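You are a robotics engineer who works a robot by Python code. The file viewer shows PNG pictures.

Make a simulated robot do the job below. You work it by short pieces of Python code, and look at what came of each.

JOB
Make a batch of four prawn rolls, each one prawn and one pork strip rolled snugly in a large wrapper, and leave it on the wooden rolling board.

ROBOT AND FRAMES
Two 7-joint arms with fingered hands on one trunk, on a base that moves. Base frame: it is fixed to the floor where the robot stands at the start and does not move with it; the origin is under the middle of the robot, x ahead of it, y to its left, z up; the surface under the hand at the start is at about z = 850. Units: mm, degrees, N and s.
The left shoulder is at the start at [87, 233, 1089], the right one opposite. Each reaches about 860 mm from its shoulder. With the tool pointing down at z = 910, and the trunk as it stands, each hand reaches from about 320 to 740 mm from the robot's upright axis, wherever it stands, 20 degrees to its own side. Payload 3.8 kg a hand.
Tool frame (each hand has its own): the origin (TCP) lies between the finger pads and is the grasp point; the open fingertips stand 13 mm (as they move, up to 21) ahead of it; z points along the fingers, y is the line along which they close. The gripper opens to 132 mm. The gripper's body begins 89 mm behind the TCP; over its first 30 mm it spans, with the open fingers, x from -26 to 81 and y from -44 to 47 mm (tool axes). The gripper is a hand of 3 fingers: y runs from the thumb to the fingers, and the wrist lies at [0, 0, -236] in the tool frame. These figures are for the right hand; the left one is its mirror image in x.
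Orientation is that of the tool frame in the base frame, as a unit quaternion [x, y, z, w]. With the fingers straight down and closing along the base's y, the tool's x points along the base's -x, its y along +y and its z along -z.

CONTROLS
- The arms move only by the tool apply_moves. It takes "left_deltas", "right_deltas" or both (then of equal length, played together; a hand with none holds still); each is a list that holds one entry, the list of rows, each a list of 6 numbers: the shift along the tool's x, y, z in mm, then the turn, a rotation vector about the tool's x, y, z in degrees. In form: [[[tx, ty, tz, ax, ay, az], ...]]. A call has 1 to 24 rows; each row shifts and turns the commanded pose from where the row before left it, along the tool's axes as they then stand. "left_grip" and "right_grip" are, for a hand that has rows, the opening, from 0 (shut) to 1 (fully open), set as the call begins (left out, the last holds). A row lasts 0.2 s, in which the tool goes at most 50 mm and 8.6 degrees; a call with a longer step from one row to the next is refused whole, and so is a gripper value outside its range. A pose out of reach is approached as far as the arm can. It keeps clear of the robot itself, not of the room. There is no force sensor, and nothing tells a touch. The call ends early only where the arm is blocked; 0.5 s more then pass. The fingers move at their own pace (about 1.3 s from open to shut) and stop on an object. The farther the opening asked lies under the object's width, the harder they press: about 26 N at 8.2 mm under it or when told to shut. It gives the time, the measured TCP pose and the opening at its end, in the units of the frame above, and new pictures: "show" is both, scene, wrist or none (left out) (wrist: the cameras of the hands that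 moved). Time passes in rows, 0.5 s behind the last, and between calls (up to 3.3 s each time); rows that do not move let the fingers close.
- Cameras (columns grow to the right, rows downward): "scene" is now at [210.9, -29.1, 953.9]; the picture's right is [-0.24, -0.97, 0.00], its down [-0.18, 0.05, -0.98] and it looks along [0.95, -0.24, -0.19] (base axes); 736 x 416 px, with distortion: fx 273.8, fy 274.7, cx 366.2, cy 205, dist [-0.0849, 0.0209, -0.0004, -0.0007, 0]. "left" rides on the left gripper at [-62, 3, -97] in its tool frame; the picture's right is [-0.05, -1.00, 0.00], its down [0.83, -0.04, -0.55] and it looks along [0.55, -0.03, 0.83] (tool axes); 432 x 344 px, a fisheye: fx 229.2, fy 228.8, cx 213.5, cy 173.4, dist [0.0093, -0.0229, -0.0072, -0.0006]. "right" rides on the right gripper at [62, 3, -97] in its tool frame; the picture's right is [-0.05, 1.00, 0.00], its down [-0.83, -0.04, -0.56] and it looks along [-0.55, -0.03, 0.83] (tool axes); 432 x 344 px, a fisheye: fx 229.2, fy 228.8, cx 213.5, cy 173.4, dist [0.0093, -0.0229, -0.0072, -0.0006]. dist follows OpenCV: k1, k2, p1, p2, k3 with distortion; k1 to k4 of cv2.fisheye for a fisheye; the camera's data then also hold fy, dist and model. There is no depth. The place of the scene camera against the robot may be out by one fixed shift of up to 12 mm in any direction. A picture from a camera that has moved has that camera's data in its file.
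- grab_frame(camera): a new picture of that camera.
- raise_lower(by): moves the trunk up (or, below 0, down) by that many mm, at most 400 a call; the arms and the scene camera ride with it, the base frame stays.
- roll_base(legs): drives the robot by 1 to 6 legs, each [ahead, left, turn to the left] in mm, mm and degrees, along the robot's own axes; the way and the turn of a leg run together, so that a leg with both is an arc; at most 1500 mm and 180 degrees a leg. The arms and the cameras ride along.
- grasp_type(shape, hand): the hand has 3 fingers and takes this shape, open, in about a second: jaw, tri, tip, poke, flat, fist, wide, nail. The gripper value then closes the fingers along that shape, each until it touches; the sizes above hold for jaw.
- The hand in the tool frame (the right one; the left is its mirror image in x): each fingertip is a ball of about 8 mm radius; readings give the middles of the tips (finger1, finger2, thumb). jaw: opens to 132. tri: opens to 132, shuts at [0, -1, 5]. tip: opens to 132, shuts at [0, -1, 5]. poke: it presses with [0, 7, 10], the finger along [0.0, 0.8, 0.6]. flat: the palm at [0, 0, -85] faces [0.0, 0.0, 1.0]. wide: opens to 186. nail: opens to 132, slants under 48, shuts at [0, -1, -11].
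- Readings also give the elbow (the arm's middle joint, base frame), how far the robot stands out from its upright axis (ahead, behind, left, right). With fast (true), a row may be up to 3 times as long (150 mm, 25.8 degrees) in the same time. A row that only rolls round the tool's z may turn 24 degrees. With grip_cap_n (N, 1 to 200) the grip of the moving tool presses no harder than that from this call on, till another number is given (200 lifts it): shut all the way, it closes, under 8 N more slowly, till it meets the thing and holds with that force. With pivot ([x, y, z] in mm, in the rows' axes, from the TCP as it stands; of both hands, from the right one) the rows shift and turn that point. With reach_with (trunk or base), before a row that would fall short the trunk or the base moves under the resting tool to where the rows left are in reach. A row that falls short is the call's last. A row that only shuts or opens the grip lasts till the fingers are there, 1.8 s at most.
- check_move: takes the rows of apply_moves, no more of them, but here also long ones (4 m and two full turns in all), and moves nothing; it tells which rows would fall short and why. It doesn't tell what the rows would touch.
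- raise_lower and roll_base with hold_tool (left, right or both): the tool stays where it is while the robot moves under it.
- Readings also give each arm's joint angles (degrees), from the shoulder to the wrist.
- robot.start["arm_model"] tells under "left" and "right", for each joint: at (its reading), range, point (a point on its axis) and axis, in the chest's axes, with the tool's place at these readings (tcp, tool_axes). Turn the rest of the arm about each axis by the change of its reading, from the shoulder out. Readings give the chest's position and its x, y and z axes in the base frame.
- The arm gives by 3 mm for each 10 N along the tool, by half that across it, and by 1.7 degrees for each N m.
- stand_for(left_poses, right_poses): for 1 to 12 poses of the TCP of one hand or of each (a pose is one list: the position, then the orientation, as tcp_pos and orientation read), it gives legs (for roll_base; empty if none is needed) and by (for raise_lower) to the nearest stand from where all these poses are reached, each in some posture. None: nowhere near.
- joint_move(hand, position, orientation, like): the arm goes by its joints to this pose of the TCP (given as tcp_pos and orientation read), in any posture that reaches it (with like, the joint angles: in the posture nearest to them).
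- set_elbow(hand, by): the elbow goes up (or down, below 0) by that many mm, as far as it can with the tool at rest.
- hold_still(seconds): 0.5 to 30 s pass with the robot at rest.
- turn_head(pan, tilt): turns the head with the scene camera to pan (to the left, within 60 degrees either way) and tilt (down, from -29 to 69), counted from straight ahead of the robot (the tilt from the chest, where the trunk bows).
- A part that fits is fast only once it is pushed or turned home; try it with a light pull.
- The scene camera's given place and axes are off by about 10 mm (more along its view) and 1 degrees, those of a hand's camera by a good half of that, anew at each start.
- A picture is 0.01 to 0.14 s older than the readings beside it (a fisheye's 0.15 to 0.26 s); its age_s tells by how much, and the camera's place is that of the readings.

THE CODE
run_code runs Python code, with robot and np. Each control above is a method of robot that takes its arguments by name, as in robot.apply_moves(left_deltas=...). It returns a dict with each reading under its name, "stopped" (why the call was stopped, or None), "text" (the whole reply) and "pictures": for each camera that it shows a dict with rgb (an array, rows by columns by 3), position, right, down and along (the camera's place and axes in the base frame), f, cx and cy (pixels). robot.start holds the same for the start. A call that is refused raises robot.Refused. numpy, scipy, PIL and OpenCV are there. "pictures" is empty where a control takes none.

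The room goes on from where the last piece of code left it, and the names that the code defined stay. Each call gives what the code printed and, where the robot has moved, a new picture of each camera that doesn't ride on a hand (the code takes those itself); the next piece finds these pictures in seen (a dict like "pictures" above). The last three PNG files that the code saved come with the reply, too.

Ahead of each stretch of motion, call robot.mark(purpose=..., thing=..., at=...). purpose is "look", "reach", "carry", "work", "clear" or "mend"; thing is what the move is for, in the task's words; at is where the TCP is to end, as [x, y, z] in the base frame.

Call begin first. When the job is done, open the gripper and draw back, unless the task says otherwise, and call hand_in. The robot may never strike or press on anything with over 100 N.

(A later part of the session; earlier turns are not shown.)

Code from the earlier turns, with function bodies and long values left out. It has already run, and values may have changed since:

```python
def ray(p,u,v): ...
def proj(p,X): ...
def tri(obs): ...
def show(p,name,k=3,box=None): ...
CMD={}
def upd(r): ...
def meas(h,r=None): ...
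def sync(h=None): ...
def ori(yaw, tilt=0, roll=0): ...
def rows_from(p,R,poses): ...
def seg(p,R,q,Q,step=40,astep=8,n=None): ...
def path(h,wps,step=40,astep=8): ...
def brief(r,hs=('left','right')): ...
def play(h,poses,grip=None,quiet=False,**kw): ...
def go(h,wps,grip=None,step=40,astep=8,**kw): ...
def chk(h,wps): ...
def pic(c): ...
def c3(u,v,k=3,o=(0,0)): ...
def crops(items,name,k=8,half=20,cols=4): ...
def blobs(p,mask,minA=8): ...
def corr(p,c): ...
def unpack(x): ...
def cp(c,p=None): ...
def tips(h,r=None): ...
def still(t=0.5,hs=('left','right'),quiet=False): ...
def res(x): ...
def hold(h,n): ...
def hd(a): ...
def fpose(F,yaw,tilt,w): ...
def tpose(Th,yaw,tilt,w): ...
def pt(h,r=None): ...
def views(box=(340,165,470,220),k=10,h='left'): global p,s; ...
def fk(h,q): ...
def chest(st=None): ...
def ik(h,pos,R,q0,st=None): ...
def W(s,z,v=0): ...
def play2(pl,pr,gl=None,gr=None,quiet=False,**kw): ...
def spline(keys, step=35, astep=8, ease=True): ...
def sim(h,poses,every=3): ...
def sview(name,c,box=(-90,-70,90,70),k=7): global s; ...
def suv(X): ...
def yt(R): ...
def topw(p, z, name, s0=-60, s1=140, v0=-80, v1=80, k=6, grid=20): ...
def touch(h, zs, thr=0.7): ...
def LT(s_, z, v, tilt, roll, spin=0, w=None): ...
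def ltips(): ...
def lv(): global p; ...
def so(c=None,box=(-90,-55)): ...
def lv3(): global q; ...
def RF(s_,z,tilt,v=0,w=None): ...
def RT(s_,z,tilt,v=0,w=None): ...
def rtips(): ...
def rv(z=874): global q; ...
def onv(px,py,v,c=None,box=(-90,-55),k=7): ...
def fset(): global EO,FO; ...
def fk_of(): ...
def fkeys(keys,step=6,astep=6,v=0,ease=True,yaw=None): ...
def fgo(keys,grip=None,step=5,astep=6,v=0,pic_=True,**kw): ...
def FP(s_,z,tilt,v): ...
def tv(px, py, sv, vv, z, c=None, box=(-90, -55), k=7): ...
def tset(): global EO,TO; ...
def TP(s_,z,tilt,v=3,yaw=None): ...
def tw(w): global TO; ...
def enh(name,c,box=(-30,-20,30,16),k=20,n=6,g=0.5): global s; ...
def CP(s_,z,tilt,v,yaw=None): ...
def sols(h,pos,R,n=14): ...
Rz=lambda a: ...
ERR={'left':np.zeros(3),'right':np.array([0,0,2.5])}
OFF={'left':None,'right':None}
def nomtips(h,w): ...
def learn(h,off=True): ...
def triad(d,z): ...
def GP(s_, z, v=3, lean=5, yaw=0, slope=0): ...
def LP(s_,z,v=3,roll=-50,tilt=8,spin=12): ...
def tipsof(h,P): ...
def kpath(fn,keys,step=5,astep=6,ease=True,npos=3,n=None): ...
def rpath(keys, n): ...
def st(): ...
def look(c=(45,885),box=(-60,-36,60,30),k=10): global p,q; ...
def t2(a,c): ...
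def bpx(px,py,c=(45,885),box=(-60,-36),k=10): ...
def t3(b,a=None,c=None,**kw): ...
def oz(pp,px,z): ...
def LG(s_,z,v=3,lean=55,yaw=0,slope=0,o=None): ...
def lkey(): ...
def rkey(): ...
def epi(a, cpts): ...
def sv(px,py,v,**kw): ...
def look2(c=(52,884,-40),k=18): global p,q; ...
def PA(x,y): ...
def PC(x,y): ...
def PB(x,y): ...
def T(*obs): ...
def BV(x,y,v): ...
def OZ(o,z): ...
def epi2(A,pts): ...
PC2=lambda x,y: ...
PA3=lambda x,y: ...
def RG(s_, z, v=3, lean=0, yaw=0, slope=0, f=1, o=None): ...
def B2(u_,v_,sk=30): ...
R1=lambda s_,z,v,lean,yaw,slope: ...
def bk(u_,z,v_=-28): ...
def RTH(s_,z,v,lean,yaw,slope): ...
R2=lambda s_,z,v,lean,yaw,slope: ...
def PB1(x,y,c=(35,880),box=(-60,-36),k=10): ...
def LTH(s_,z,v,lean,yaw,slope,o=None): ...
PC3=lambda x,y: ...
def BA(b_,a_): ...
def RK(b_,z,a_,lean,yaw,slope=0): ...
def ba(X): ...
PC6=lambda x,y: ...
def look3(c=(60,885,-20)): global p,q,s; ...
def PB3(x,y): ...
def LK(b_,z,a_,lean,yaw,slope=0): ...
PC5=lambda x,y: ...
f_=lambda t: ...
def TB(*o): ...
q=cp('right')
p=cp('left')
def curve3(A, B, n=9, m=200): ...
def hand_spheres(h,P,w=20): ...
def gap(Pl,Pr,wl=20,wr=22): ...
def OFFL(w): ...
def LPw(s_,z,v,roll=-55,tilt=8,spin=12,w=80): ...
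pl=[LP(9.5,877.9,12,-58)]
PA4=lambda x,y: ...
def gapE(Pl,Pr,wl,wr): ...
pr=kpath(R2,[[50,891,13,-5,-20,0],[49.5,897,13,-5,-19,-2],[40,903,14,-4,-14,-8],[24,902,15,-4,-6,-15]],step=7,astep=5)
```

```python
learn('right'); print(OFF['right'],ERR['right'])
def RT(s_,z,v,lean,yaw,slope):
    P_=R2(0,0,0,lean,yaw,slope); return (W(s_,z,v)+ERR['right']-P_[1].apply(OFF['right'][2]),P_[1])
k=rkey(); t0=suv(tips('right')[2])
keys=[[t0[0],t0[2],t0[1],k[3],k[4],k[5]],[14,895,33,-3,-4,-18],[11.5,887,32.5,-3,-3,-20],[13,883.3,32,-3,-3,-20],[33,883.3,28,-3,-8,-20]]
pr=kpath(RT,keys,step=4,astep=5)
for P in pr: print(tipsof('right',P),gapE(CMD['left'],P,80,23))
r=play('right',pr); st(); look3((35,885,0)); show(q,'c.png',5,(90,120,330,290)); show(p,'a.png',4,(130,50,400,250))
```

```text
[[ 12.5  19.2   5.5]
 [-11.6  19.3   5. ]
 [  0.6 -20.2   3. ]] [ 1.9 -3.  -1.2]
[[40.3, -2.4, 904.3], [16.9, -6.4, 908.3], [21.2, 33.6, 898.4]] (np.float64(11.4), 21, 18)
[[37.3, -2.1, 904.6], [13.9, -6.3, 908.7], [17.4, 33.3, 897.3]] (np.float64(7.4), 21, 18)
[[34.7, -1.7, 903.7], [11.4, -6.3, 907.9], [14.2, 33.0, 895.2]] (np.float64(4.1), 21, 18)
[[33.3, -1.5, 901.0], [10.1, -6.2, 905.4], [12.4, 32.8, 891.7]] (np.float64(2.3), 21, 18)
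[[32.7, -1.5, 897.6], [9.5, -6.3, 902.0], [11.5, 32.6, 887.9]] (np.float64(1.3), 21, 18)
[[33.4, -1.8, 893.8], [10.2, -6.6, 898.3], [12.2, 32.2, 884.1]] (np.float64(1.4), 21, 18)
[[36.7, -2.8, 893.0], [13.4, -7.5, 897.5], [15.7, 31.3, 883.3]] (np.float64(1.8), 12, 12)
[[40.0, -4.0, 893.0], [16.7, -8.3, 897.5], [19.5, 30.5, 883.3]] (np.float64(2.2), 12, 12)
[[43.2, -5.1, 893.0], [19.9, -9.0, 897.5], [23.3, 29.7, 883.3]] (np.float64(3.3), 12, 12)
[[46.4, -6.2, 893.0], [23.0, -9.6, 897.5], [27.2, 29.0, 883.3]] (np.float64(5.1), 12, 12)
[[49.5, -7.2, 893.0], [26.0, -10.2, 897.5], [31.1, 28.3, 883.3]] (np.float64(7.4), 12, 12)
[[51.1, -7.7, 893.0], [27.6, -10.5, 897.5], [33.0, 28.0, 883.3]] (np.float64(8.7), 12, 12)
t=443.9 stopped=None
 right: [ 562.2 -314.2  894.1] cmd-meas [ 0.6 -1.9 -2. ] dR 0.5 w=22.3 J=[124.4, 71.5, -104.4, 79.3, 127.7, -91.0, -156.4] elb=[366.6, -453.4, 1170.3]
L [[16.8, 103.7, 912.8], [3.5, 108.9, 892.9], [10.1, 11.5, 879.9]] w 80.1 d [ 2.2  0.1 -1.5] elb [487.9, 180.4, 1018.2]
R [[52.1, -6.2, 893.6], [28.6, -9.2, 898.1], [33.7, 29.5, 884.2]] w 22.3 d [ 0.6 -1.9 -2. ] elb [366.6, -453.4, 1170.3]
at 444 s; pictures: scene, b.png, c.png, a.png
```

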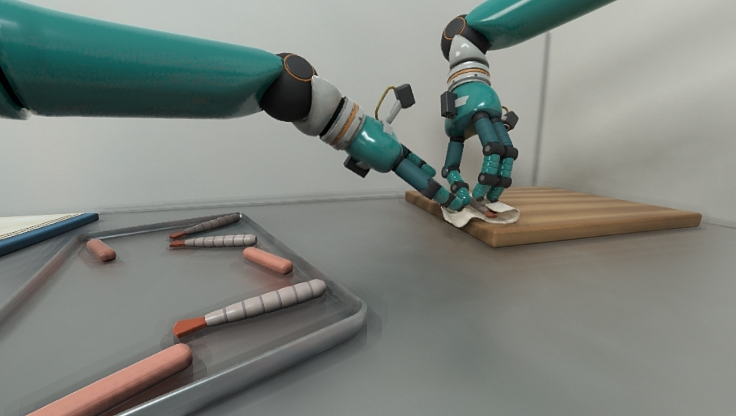

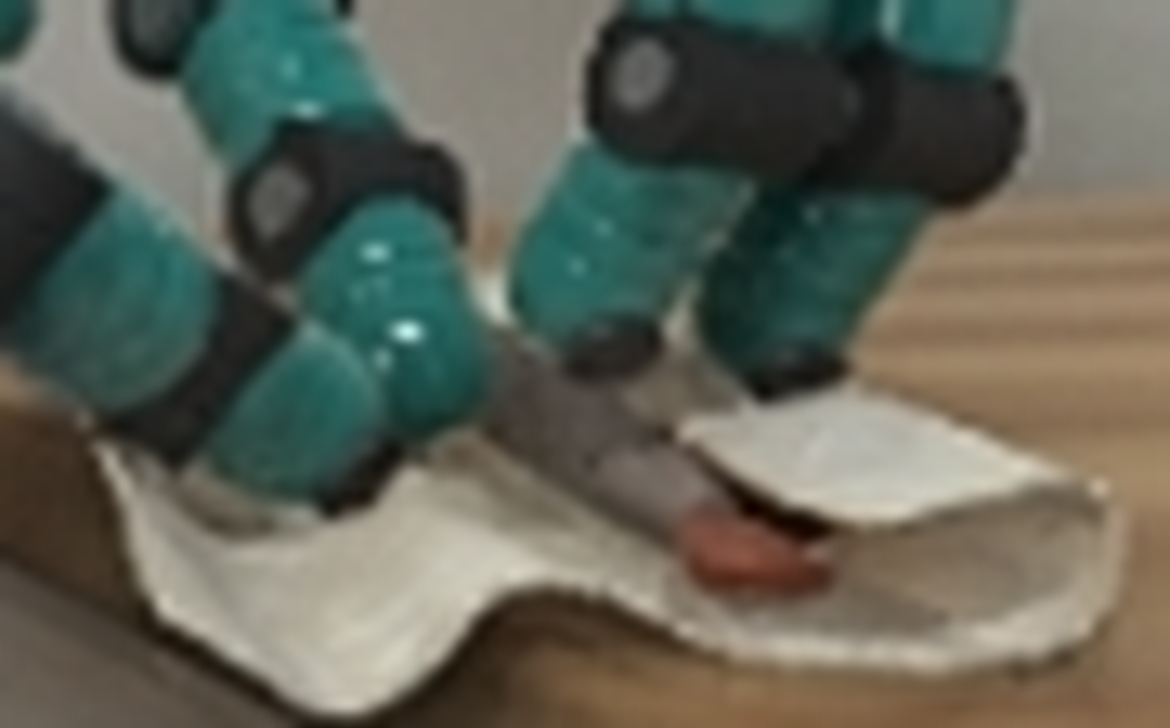

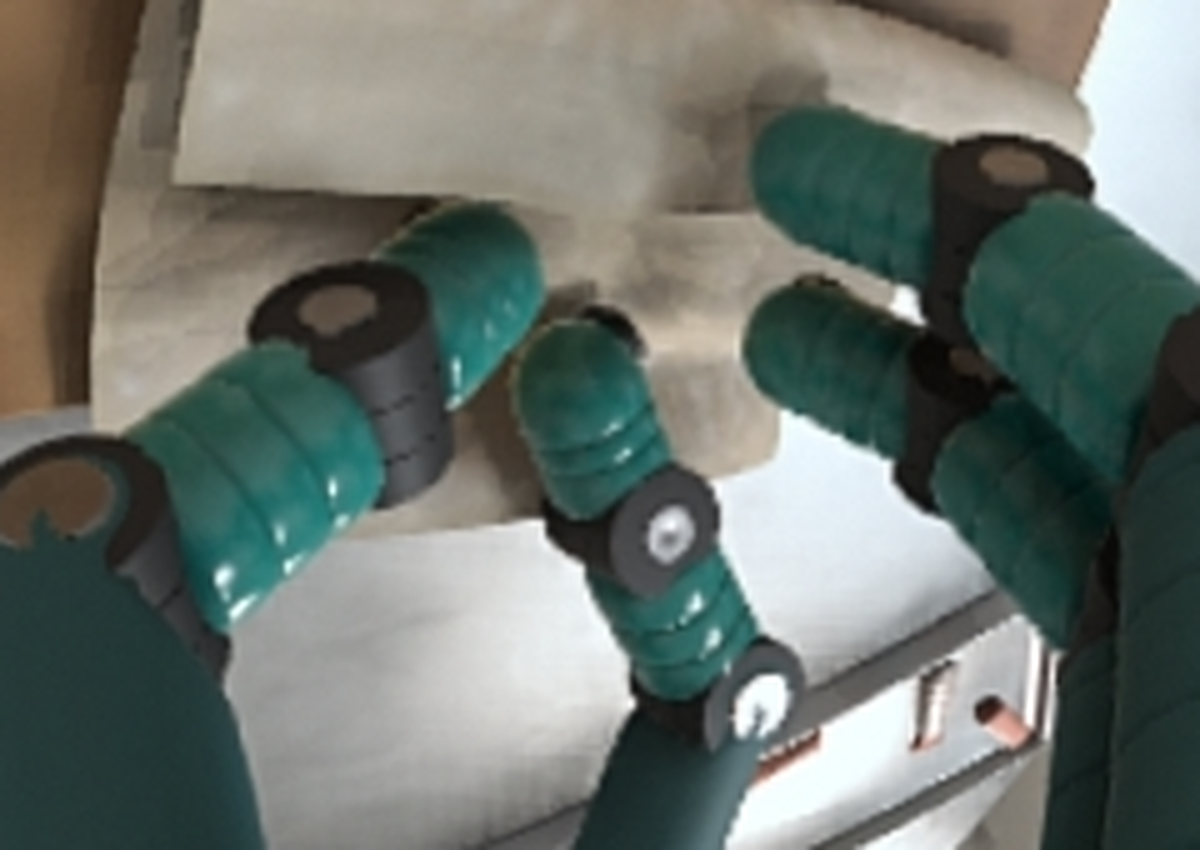

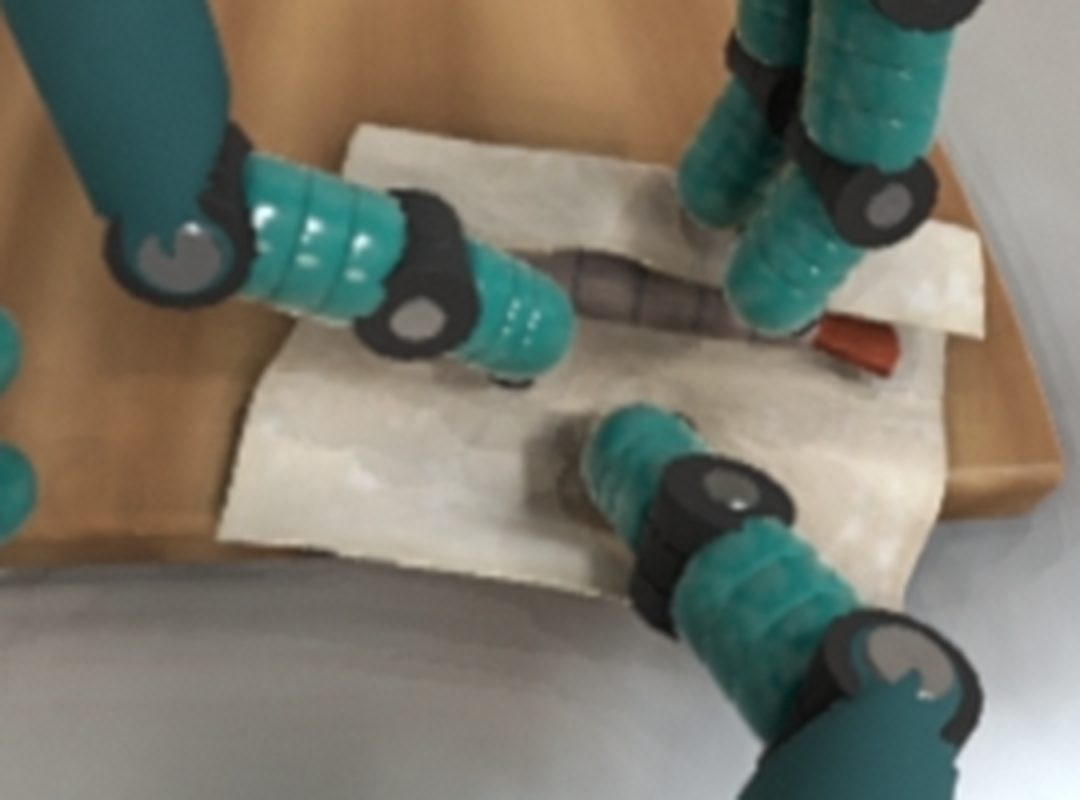

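```python
topw(p,877,'a.png',-40,100,-70,90,6,10); topw(q,881,'c.png',-40,100,-70,90,6,10)
print('prawn',OZ(PA4(590,287),876),OZ(PA4(715,312),875),'fan root',T(PA4(815,335),PB3(690,535)),'fan end',T(PA4(897,355),PB3(790,575)))
print('flap corners',T(PA4(982,338),PB3(880,520)),'far',OZ(PC5(175,185),882),'mid',T(PA4(640,265),PC5(610,208)))
print('rear far',T(PA4(360,124),PC5(205,-10)),'rear near',T(PA4(978,232),PB3(1105,490)))
print('tail far corner',OZ(PA4(220,540),869))
```

```text
prawn [ 43.3  17.3 876. ] [ 37.9  -3.5 875. ] fan root (array([ 32.4, -20.2, 874.9]), np.float64(0.4)) fan end (array([ 30.2, -36.1, 874.3]), np.float64(1.1))
flap corners (array([ 28.3, -49.6, 882.4]), np.float64(1.1)) far [ 50.2  58.4 882. ] mid (array([ 41.3,  10.9, 883.3]), np.float64(1.2))
rear far (array([ 74.1,  54.4, 888.7]), np.float64(0.1)) rear near (array([ 47.3, -54.6, 885.7]), np.float64(0.2))
tail far corner [  3.7  79.2 869. ]
at 444 s; pictures: a.png, c.png
```

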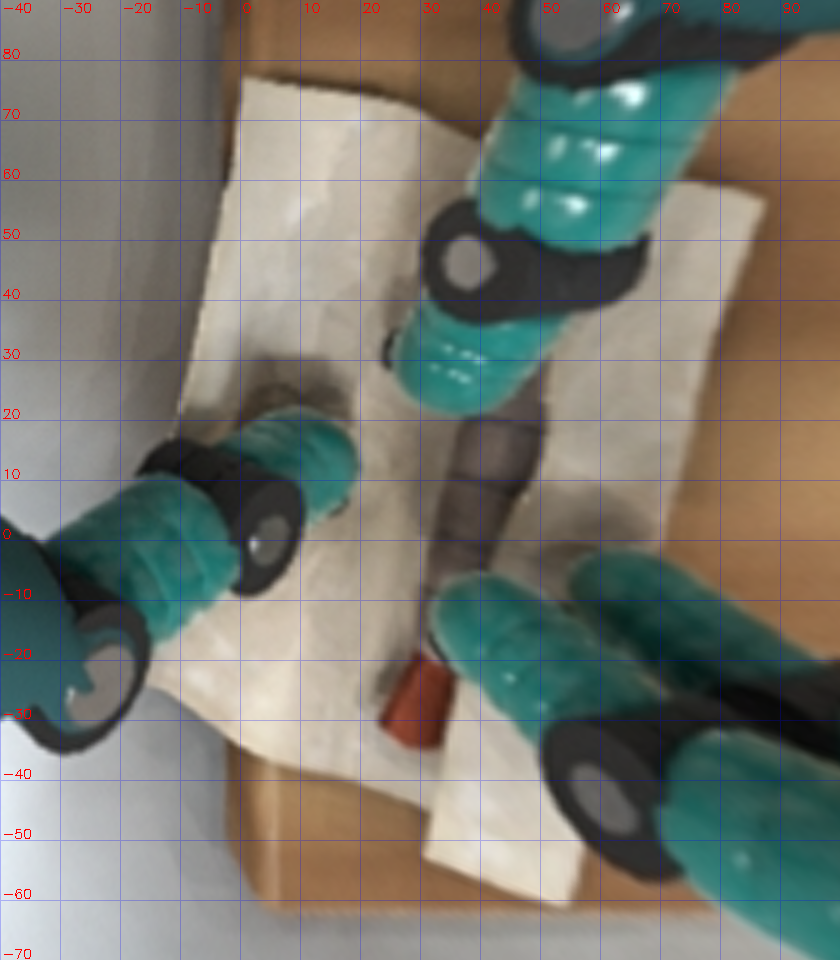

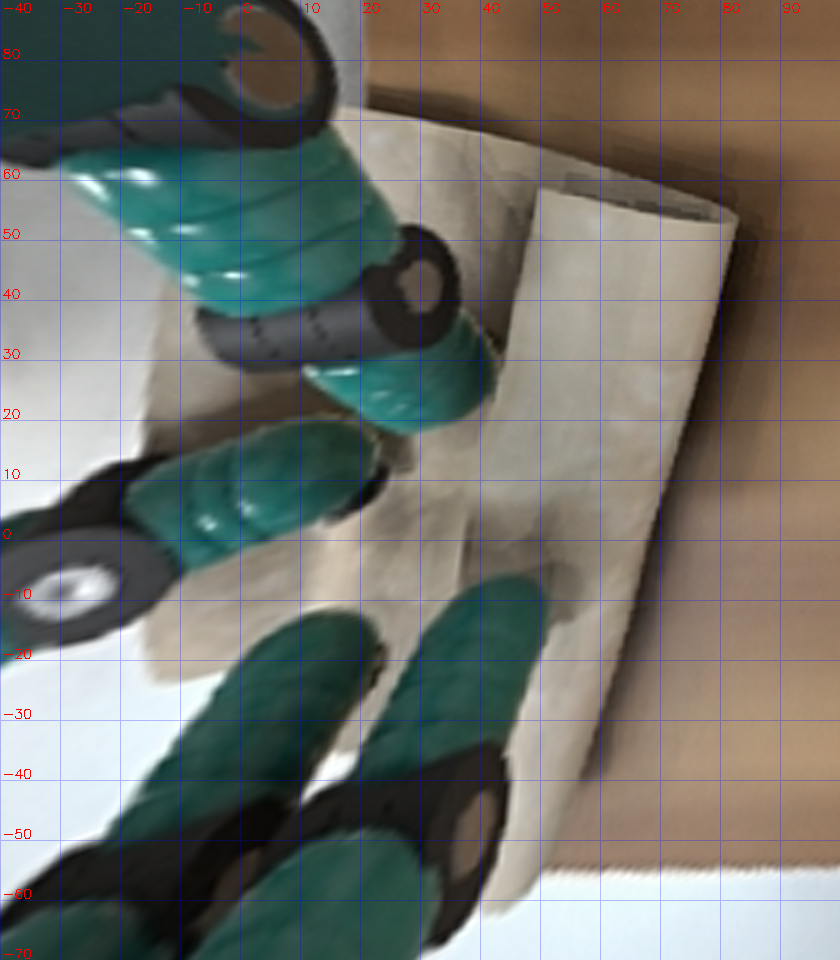

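```python
learn('right',off=False)
t0=suv(tips('right')[2])
keys=[[t0[0],t0[2],t0[1],-3,-8,-20],[t0[0]-3,t0[2]+1,26,-3,-9,-22],[28.2,884,13,-3,-11,-25],[30,883,10.5,-3,-12,-26],[36,883,9,-3,-12,-26]]
pr=kpath(RT,keys,step=4,astep=5)
for P in pr: print(tipsof('right',P),gapE(CMD['left'],P,80,23))
r=play('right',pr); st(); look3((35,885,0)); show(q,'c.png',5,(90,120,330,290)); show(p,'a.png',4,(130,50,400,250))
```

```text
[[50.2, -7.6, 894.9], [26.6, -10.1, 899.5], [32.3, 28.2, 884.7]] (np.float64(8.5), 12, 12)
[[47.7, -10.8, 896.2], [24.2, -12.9, 900.9], [30.3, 24.9, 885.2]] (np.float64(5.1), 12, 12)
[[46.3, -14.6, 896.5], [22.8, -16.4, 901.3], [29.2, 21.1, 885.0]] (np.float64(2.3), 12, 12)
[[45.4, -18.5, 896.6], [21.8, -20.0, 901.5], [28.5, 17.2, 884.6]] (np.float64(0.2), 12, 12)
[[44.6, -22.4, 896.5], [21.1, -23.6, 901.5], [28.2, 13.3, 884.1]] (np.float64(-0.9), 12, 12)
[[46.1, -25.4, 896.0], [22.5, -26.0, 901.1], [30.3, 10.3, 883.0]] (np.float64(1.0), 12, 12)
[[49.8, -26.6, 896.0], [26.3, -27.2, 901.1], [34.0, 9.1, 883.0]] (np.float64(4.8), 12, 12)
[[51.8, -26.8, 896.0], [28.3, -27.4, 901.1], [36.0, 9.0, 883.0]] (np.float64(6.7), 12, 12)
t=446.1 stopped=None
 right: [ 542.2 -312.7  893.4] cmd-meas [ 1.2 -1.4 -0.6] dR 0.2 w=22.3 J=[125.8, 72.6, -107.6, 79.1, 133.7, -93.3, -154.4] elb=[366.0, -462.5, 1172.6]
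L [[16.5, 103.7, 913.1], [3.1, 108.9, 893.2], [9.5, 11.5, 880.2]] w 80.5 d [ 2.1 -0.3 -1.8] elb [491.2, 181.5, 1016.9]
R [[52.5, -27.2, 894.7], [29.0, -27.9, 899.9], [36.6, 8.5, 881.7]] w 22.3 d [ 1.2 -1.4 -0.6] elb [366.0, -462.5, 1172.6]
at 446 s; pictures: scene, b.png, c.png, a.png
```

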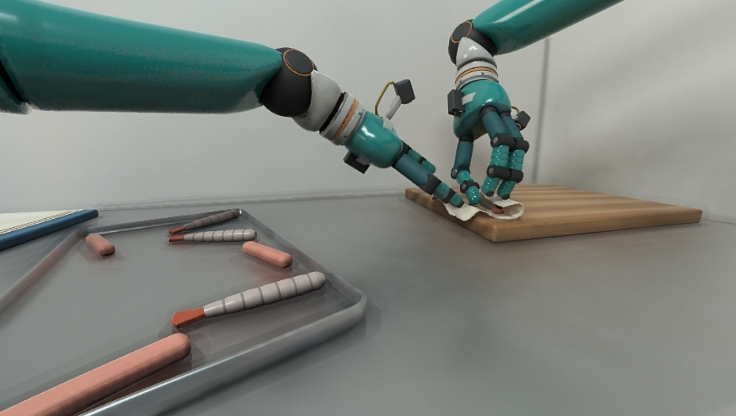

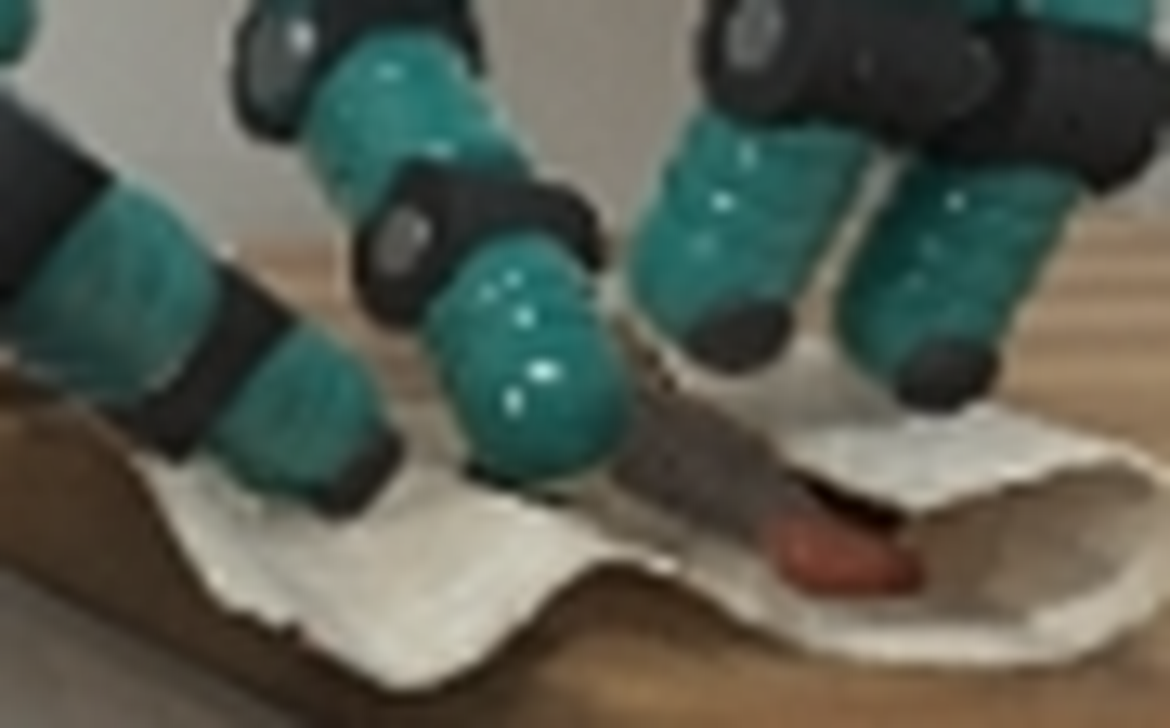

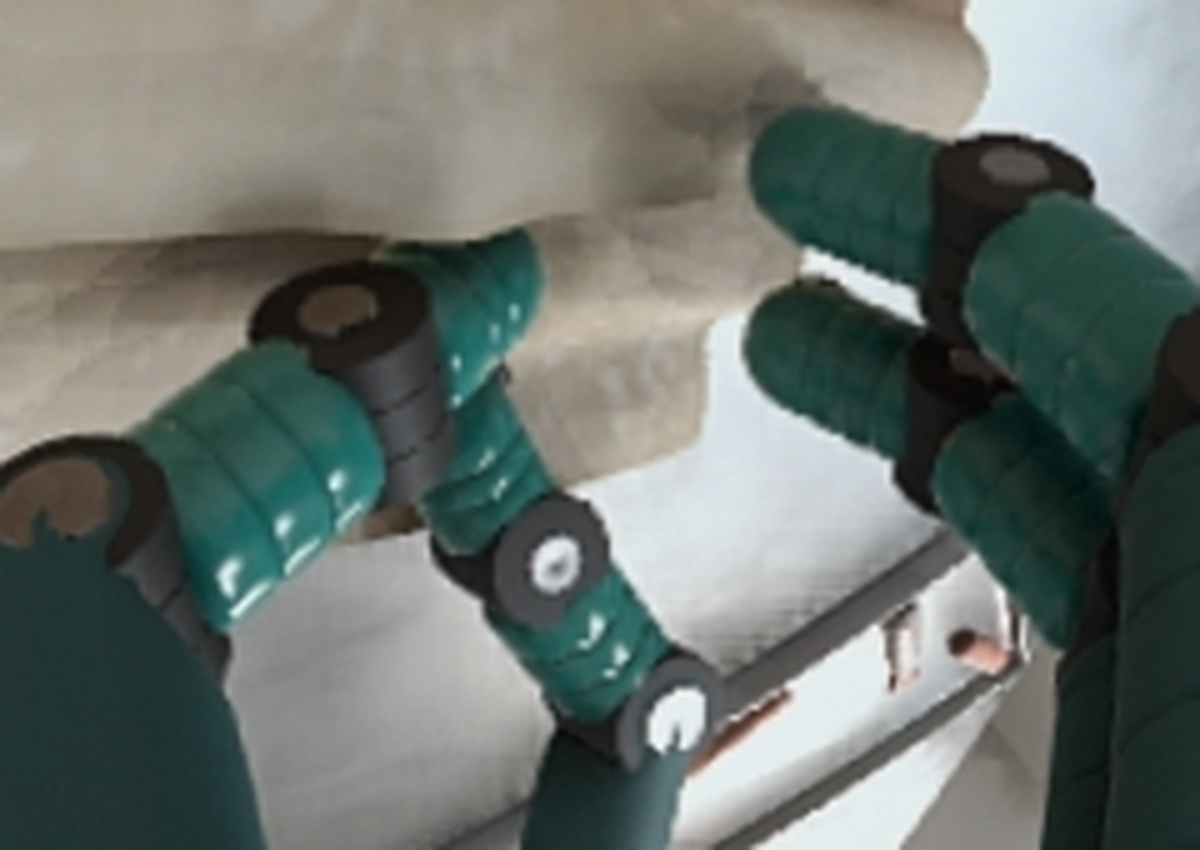

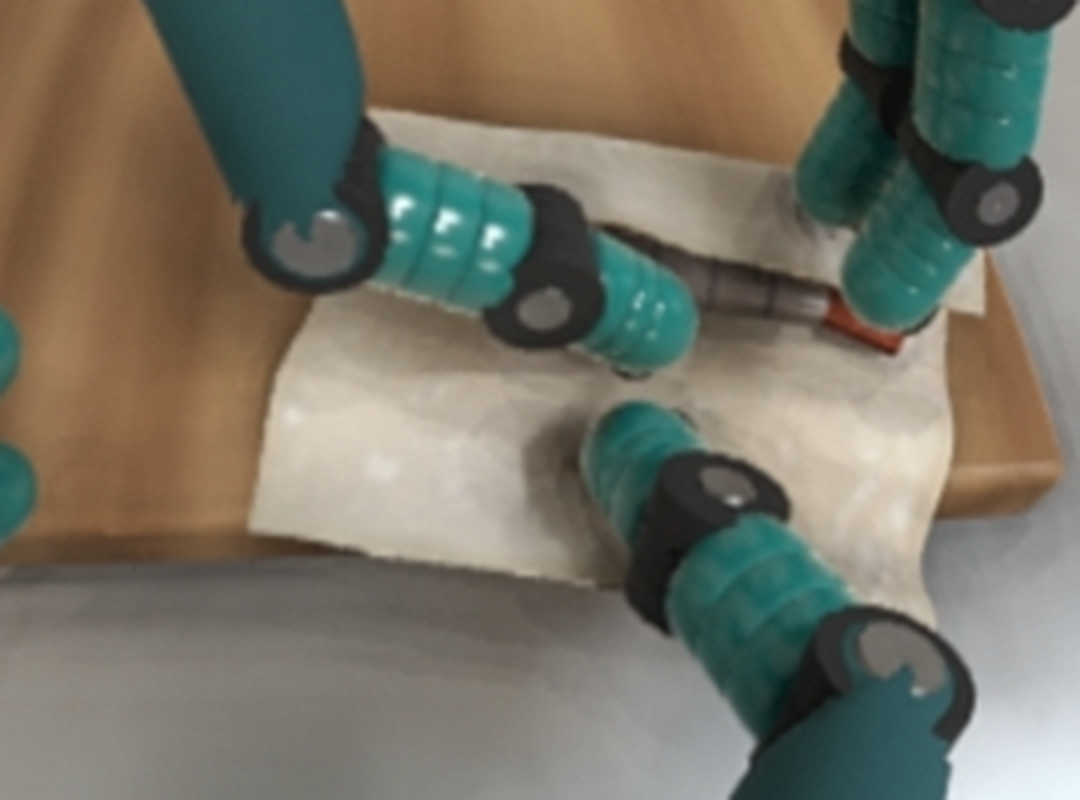

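```python
topw(p,877,'a.png',-40,100,-70,90,6,10); topw(q,881,'c.png',-40,100,-70,90,6,10); sview('b.png',W(35,875,0),(-55,-28,65,32),10)
print('prawn',OZ(PA4(715,287),876),'fan root',T(PA4(826,308),PB3(778,540)),'fan end',T(PA4(905,335),PB3(880,578)))
print('flap corners',T(PA4(985,315),PB3(915,515)))
print('tail far corner',OZ(PA4(250,528),869))
```

```text
prawn [ 42.2  -4.4 876. ] fan root (array([ 38.6, -24.5, 874.2]), np.float64(0.0)) fan end (array([ 35.5, -40.4, 873.4]), np.float64(1.9))
flap corners (array([ 31.4, -51.3, 882.6]), np.float64(0.2))
tail far corner [  5.3  74.4 869. ]
at 446 s; pictures: a.png, c.png, b.png
```

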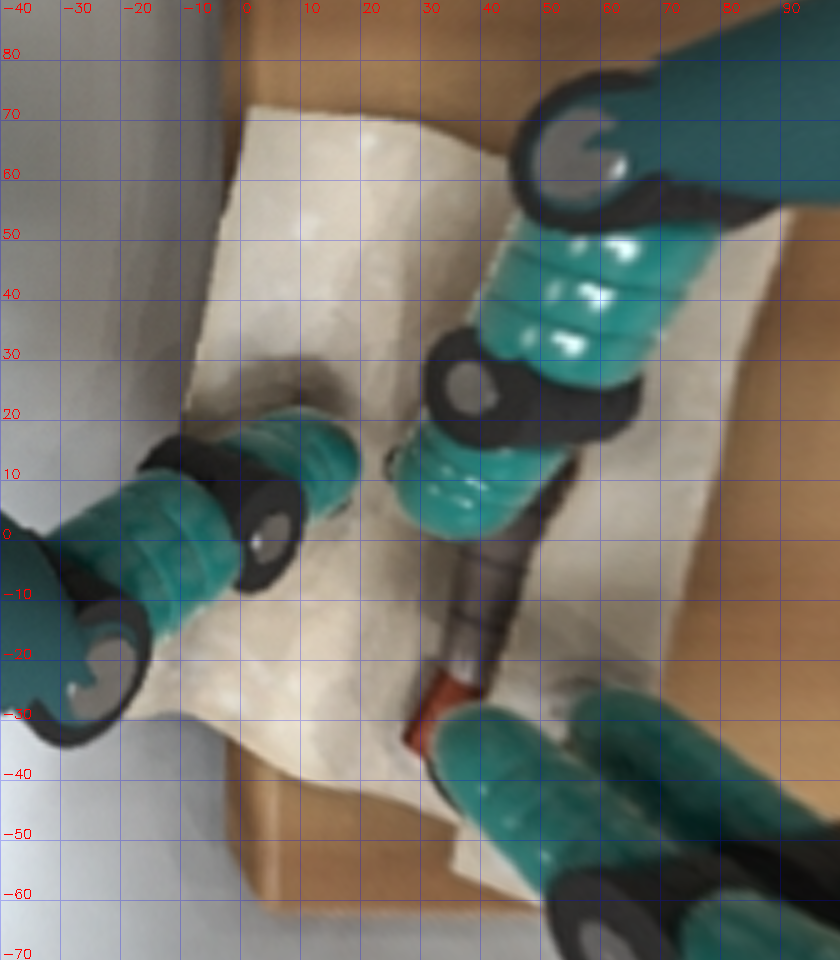

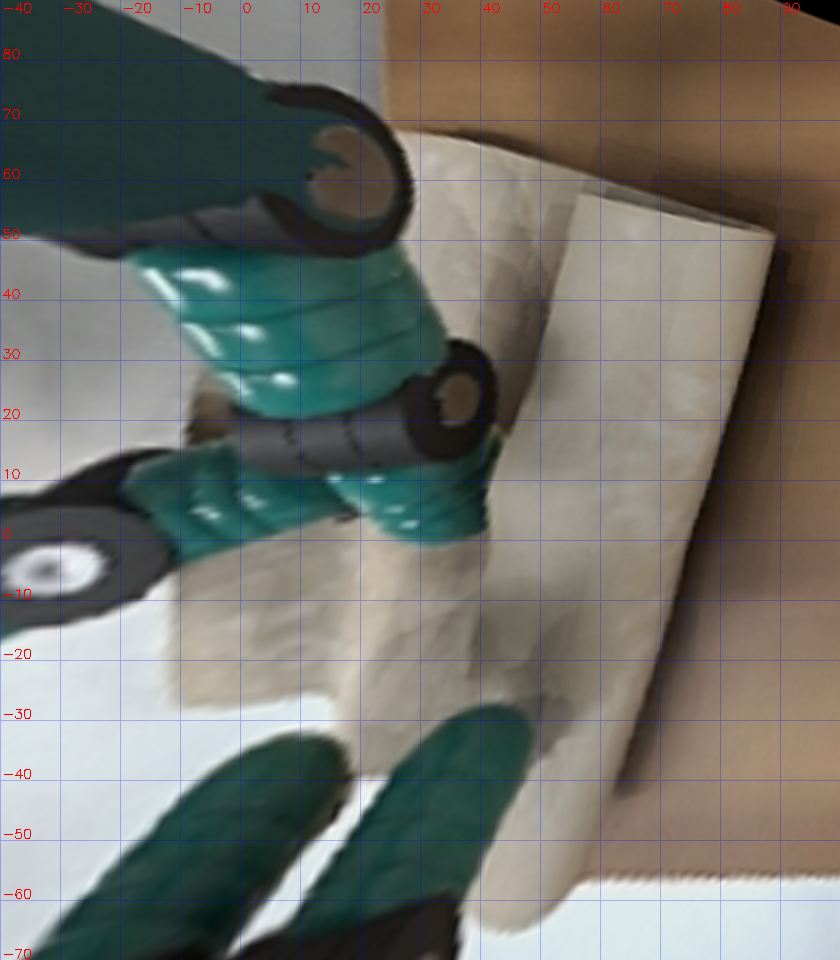

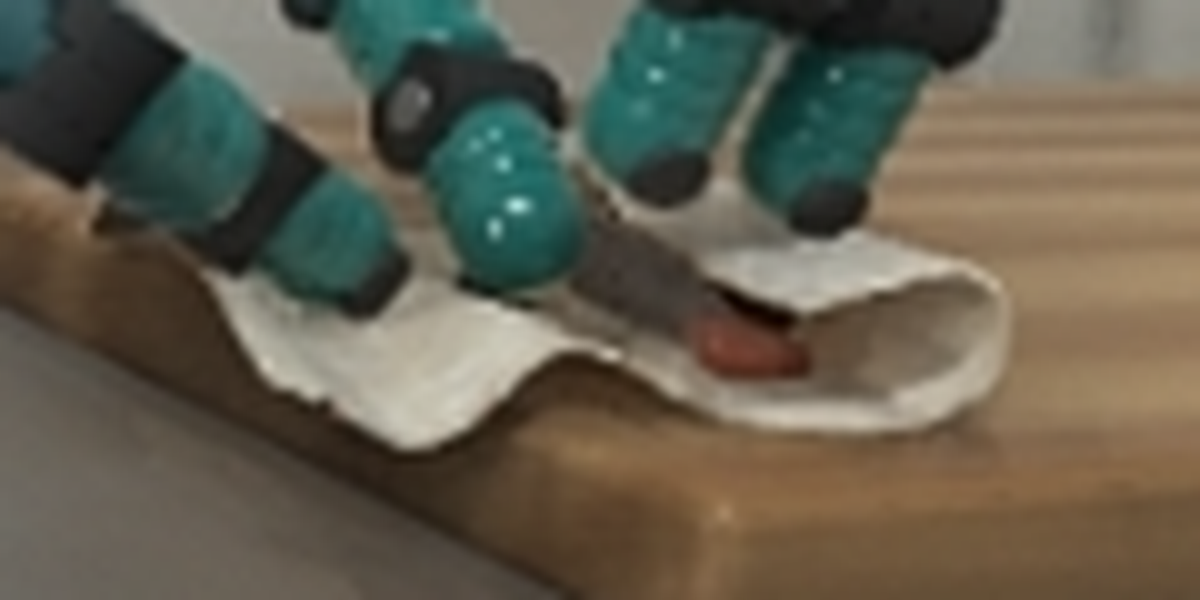

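```python
learn('right',off=False)
k=rkey(); print(np.round(k,1))
keys=[k,[k[0]-2,k[1]+6,k[2],-3,-12,-24],[40,906,-4,-4,-13,-14],[62,907,2,-5,-14,-4],[80,899,3,-5,-15,0],[81,890.5,3,-5,-15,0]]
pr=kpath(R2,keys,step=9,astep=6)+kpath(R2,[[81,890.5,3,-5,-15,0],[74,891,5,-5,-15,0],[65,891.8,7.5,-5,-15,0]],step=4)
for P in pr: print(tipsof('right',P),gapE(CMD['left'],P,80,23)[0])
robot.mark(purpose='work',thing='wrapper of roll 1',at=pr[-1][0].round().tolist())
r=play2([LP(9.5,877.2,12,-58)],pr); st(); look3((40,885,0)); show(q,'c.png',5,(90,120,330,290)); show(p,'a.png',4,(130,50,400,250))
```

```text
[ 32.8 890.8  -9.7  -3.  -12.  -26. ]
[[50.8, -27.3, 898.2], [27.2, -28.0, 903.2], [35.0, 8.7, 885.8]] 6.4
[[52.6, -26.1, 904.3], [29.0, -27.0, 908.9], [37.2, 10.9, 894.6]] 11.7
[[58.2, -22.9, 906.8], [34.5, -24.0, 911.1], [43.5, 15.0, 900.5]] 20.2
[[65.6, -20.2, 906.3], [41.8, -21.4, 910.2], [51.3, 18.3, 902.9]] 28.5
[[73.3, -18.1, 905.7], [49.5, -19.3, 909.3], [59.3, 20.7, 904.5]] 36.5
[[81.3, -16.8, 905.1], [57.5, -18.0, 908.4], [67.5, 22.1, 905.6]] 44.5
[[89.1, -16.3, 903.0], [65.3, -17.4, 906.1], [75.6, 22.6, 904.7]] 50.3
[[96.3, -16.0, 899.0], [72.4, -17.1, 901.9], [83.0, 22.9, 901.7]] 54.4
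[[99.3, -16.0, 891.7], [75.4, -17.0, 894.6], [86.1, 23.0, 894.6]] 54.9
[[99.6, -16.0, 887.7], [75.6, -17.0, 890.5], [86.4, 23.0, 890.5]] 54.2
[[98.0, -15.5, 887.8], [74.0, -16.5, 890.6], [84.8, 23.5, 890.6]] 52.6
[[94.8, -14.6, 888.0], [70.8, -15.6, 890.8], [81.6, 24.4, 890.8]] 49.5
[[91.6, -13.7, 888.2], [67.6, -14.7, 891.1], [78.4, 25.3, 891.1]] 46.3
[[88.4, -12.8, 888.5], [64.4, -13.8, 891.4], [75.2, 26.2, 891.4]] 43.2
[[85.2, -11.9, 888.8], [61.2, -12.9, 891.6], [72.0, 27.1, 891.6]] 40.1
[[83.6, -11.5, 889.0], [59.6, -12.5, 891.8], [70.4, 27.5, 891.8]] 38.6
t=449.5 stopped=None
 left: [ 613.5 -291.6  893.7] cmd-meas [ 2.3  0.  -2. ] dR 0.8 w=80.5 J=[104.1, 21.9, -67.2, 68.0, 105.3, -37.3, 39.9] elb=[488.6, 181.9, 1015.4]
 right: [ 550.6 -347.   896. ] cmd-meas [ 2.7 -1.2 -1.4] dR 0.4 w=22.3 J=[130.6, 88.3, -106.5, 102.7, 112.1, -74.6, -141.6] elb=[291.3, -503.8, 1189.9]
L [[16.7, 103.6, 912.5], [3.3, 108.8, 892.6], [10.0, 11.4, 879.8]] w 80.5 d [ 2.3  0.  -2. ] elb [488.6, 181.9, 1015.4]
R [[84.0, -12.9, 889.7], [60.1, -14.0, 892.6], [70.6, 26.0, 892.5]] w 22.3 d [ 2.7 -1.2 -1.4] elb [291.3, -503.8, 1189.9]
at 450 s; pictures: scene, b.png, c.png, a.png
```

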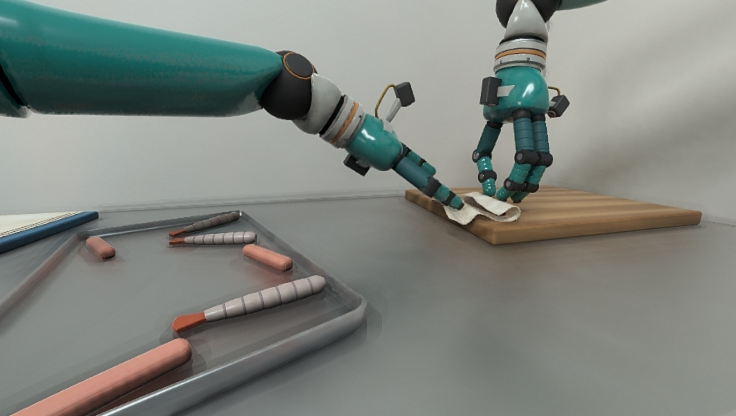

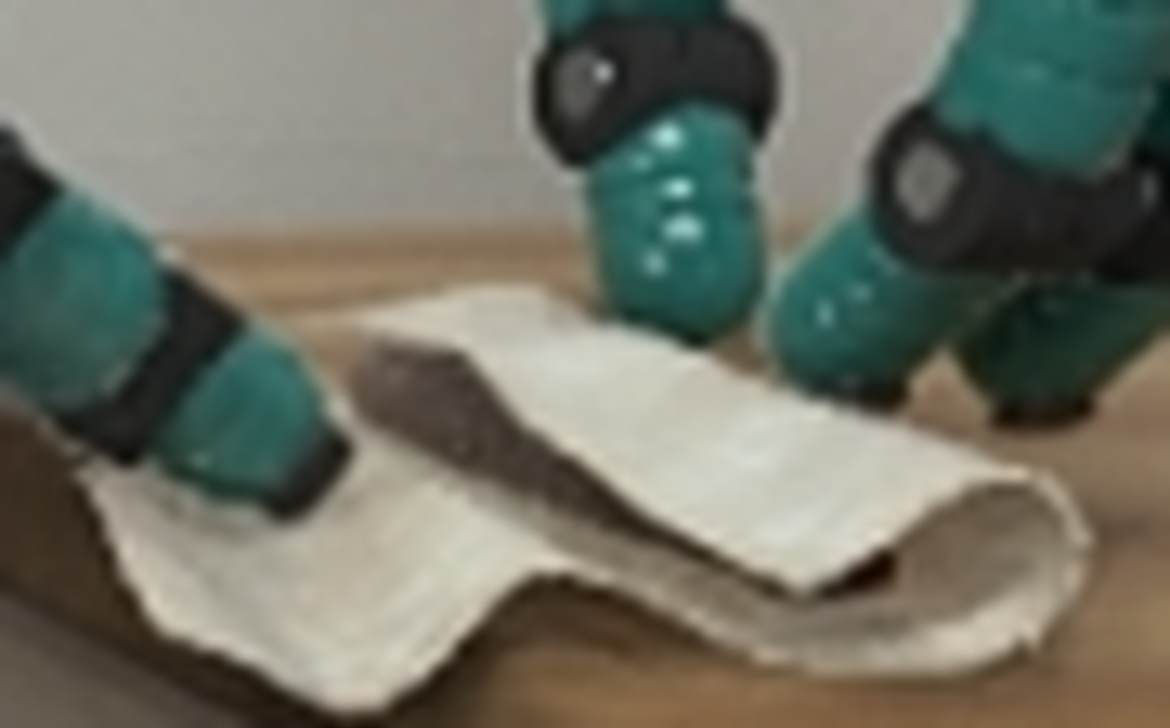

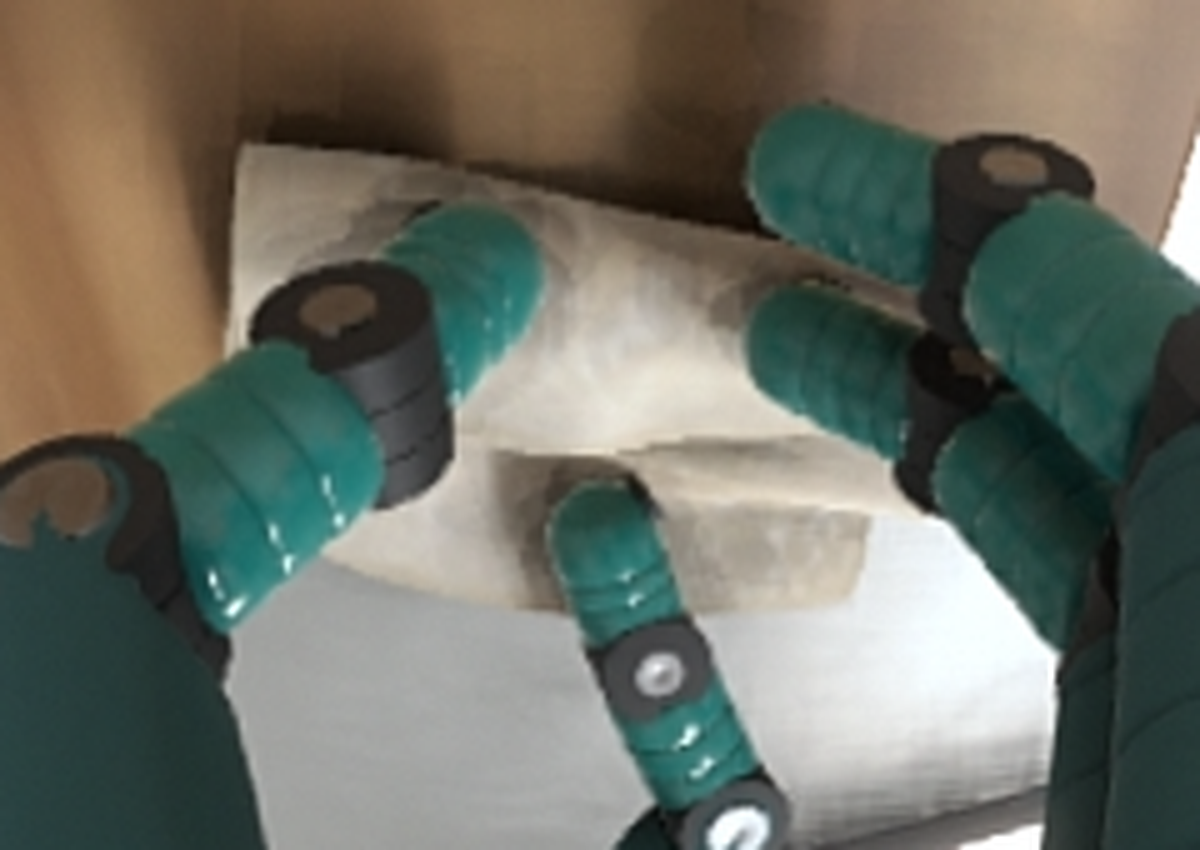

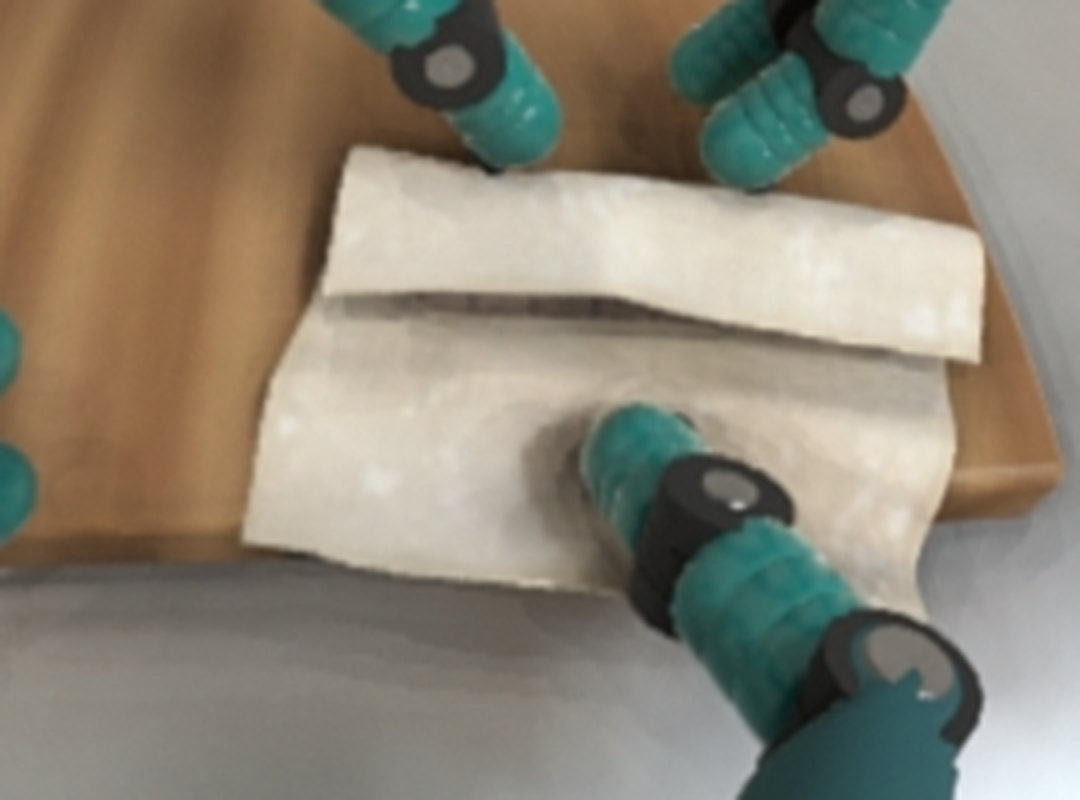

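```python
print('flap near corner',T(PA4(979,362),PB3(805,590)),'mid',T(PA4(610,297),PB3(462,350),PC5(590,455)),'far corner',T(PA4(322,294),PB3(360,320)))
print('rear',[OZ(PC5(x,y),877) for x,y in ((245,143),(500,178),(700,222))],T(PA4(980,235),PB3(1060,480)))
print('tail edge',curve3([PA4(245,541),PA4(380,568),PA4(500,582),PA4(615,596)],[PC5(325,555),PC5(420,597),PC5(520,610),PC5(700,613),PC5(850,600)],4))
print('tail near corner',T(PC5(850,600),PB3(160,630)),T(PC5(850,600),PB3(340,712)))
topw(p,880,'a.png',-40,100,-70,90,6,10); topw(q,878,'c.png',-40,100,-70,90,6,10)
```

```text
flap near corner (array([ 26.4, -51. , 876.7]), np.float64(0.5)) mid (array([ 34.7,  14.5, 884.9]), np.float64(1.0)) far corner (array([ 47.7,  61. , 878.4]), np.float64(3.5))
rear [array([ 80.8,  53.4, 877. ]), array([ 74.9,  23.4, 877. ]), array([ 68.1,  -0.4, 877. ])] (array([ 47. , -55.3, 886. ]), np.float64(0.6))
tail edge [[ -1.4  65.  876.8   7. ]
 [ -4.1  54.  875.3   0. ]
 [ -8.5  36.1 879.1   0.1]
 [-11.5  18.9 878.9   0.1]]
tail near corner (array([-22.6, -32.7, 871.5]), np.float64(0.3)) (array([-13.3, -35.6, 870.1]), np.float64(7.3))
at 450 s; pictures: a.png, c.png
```

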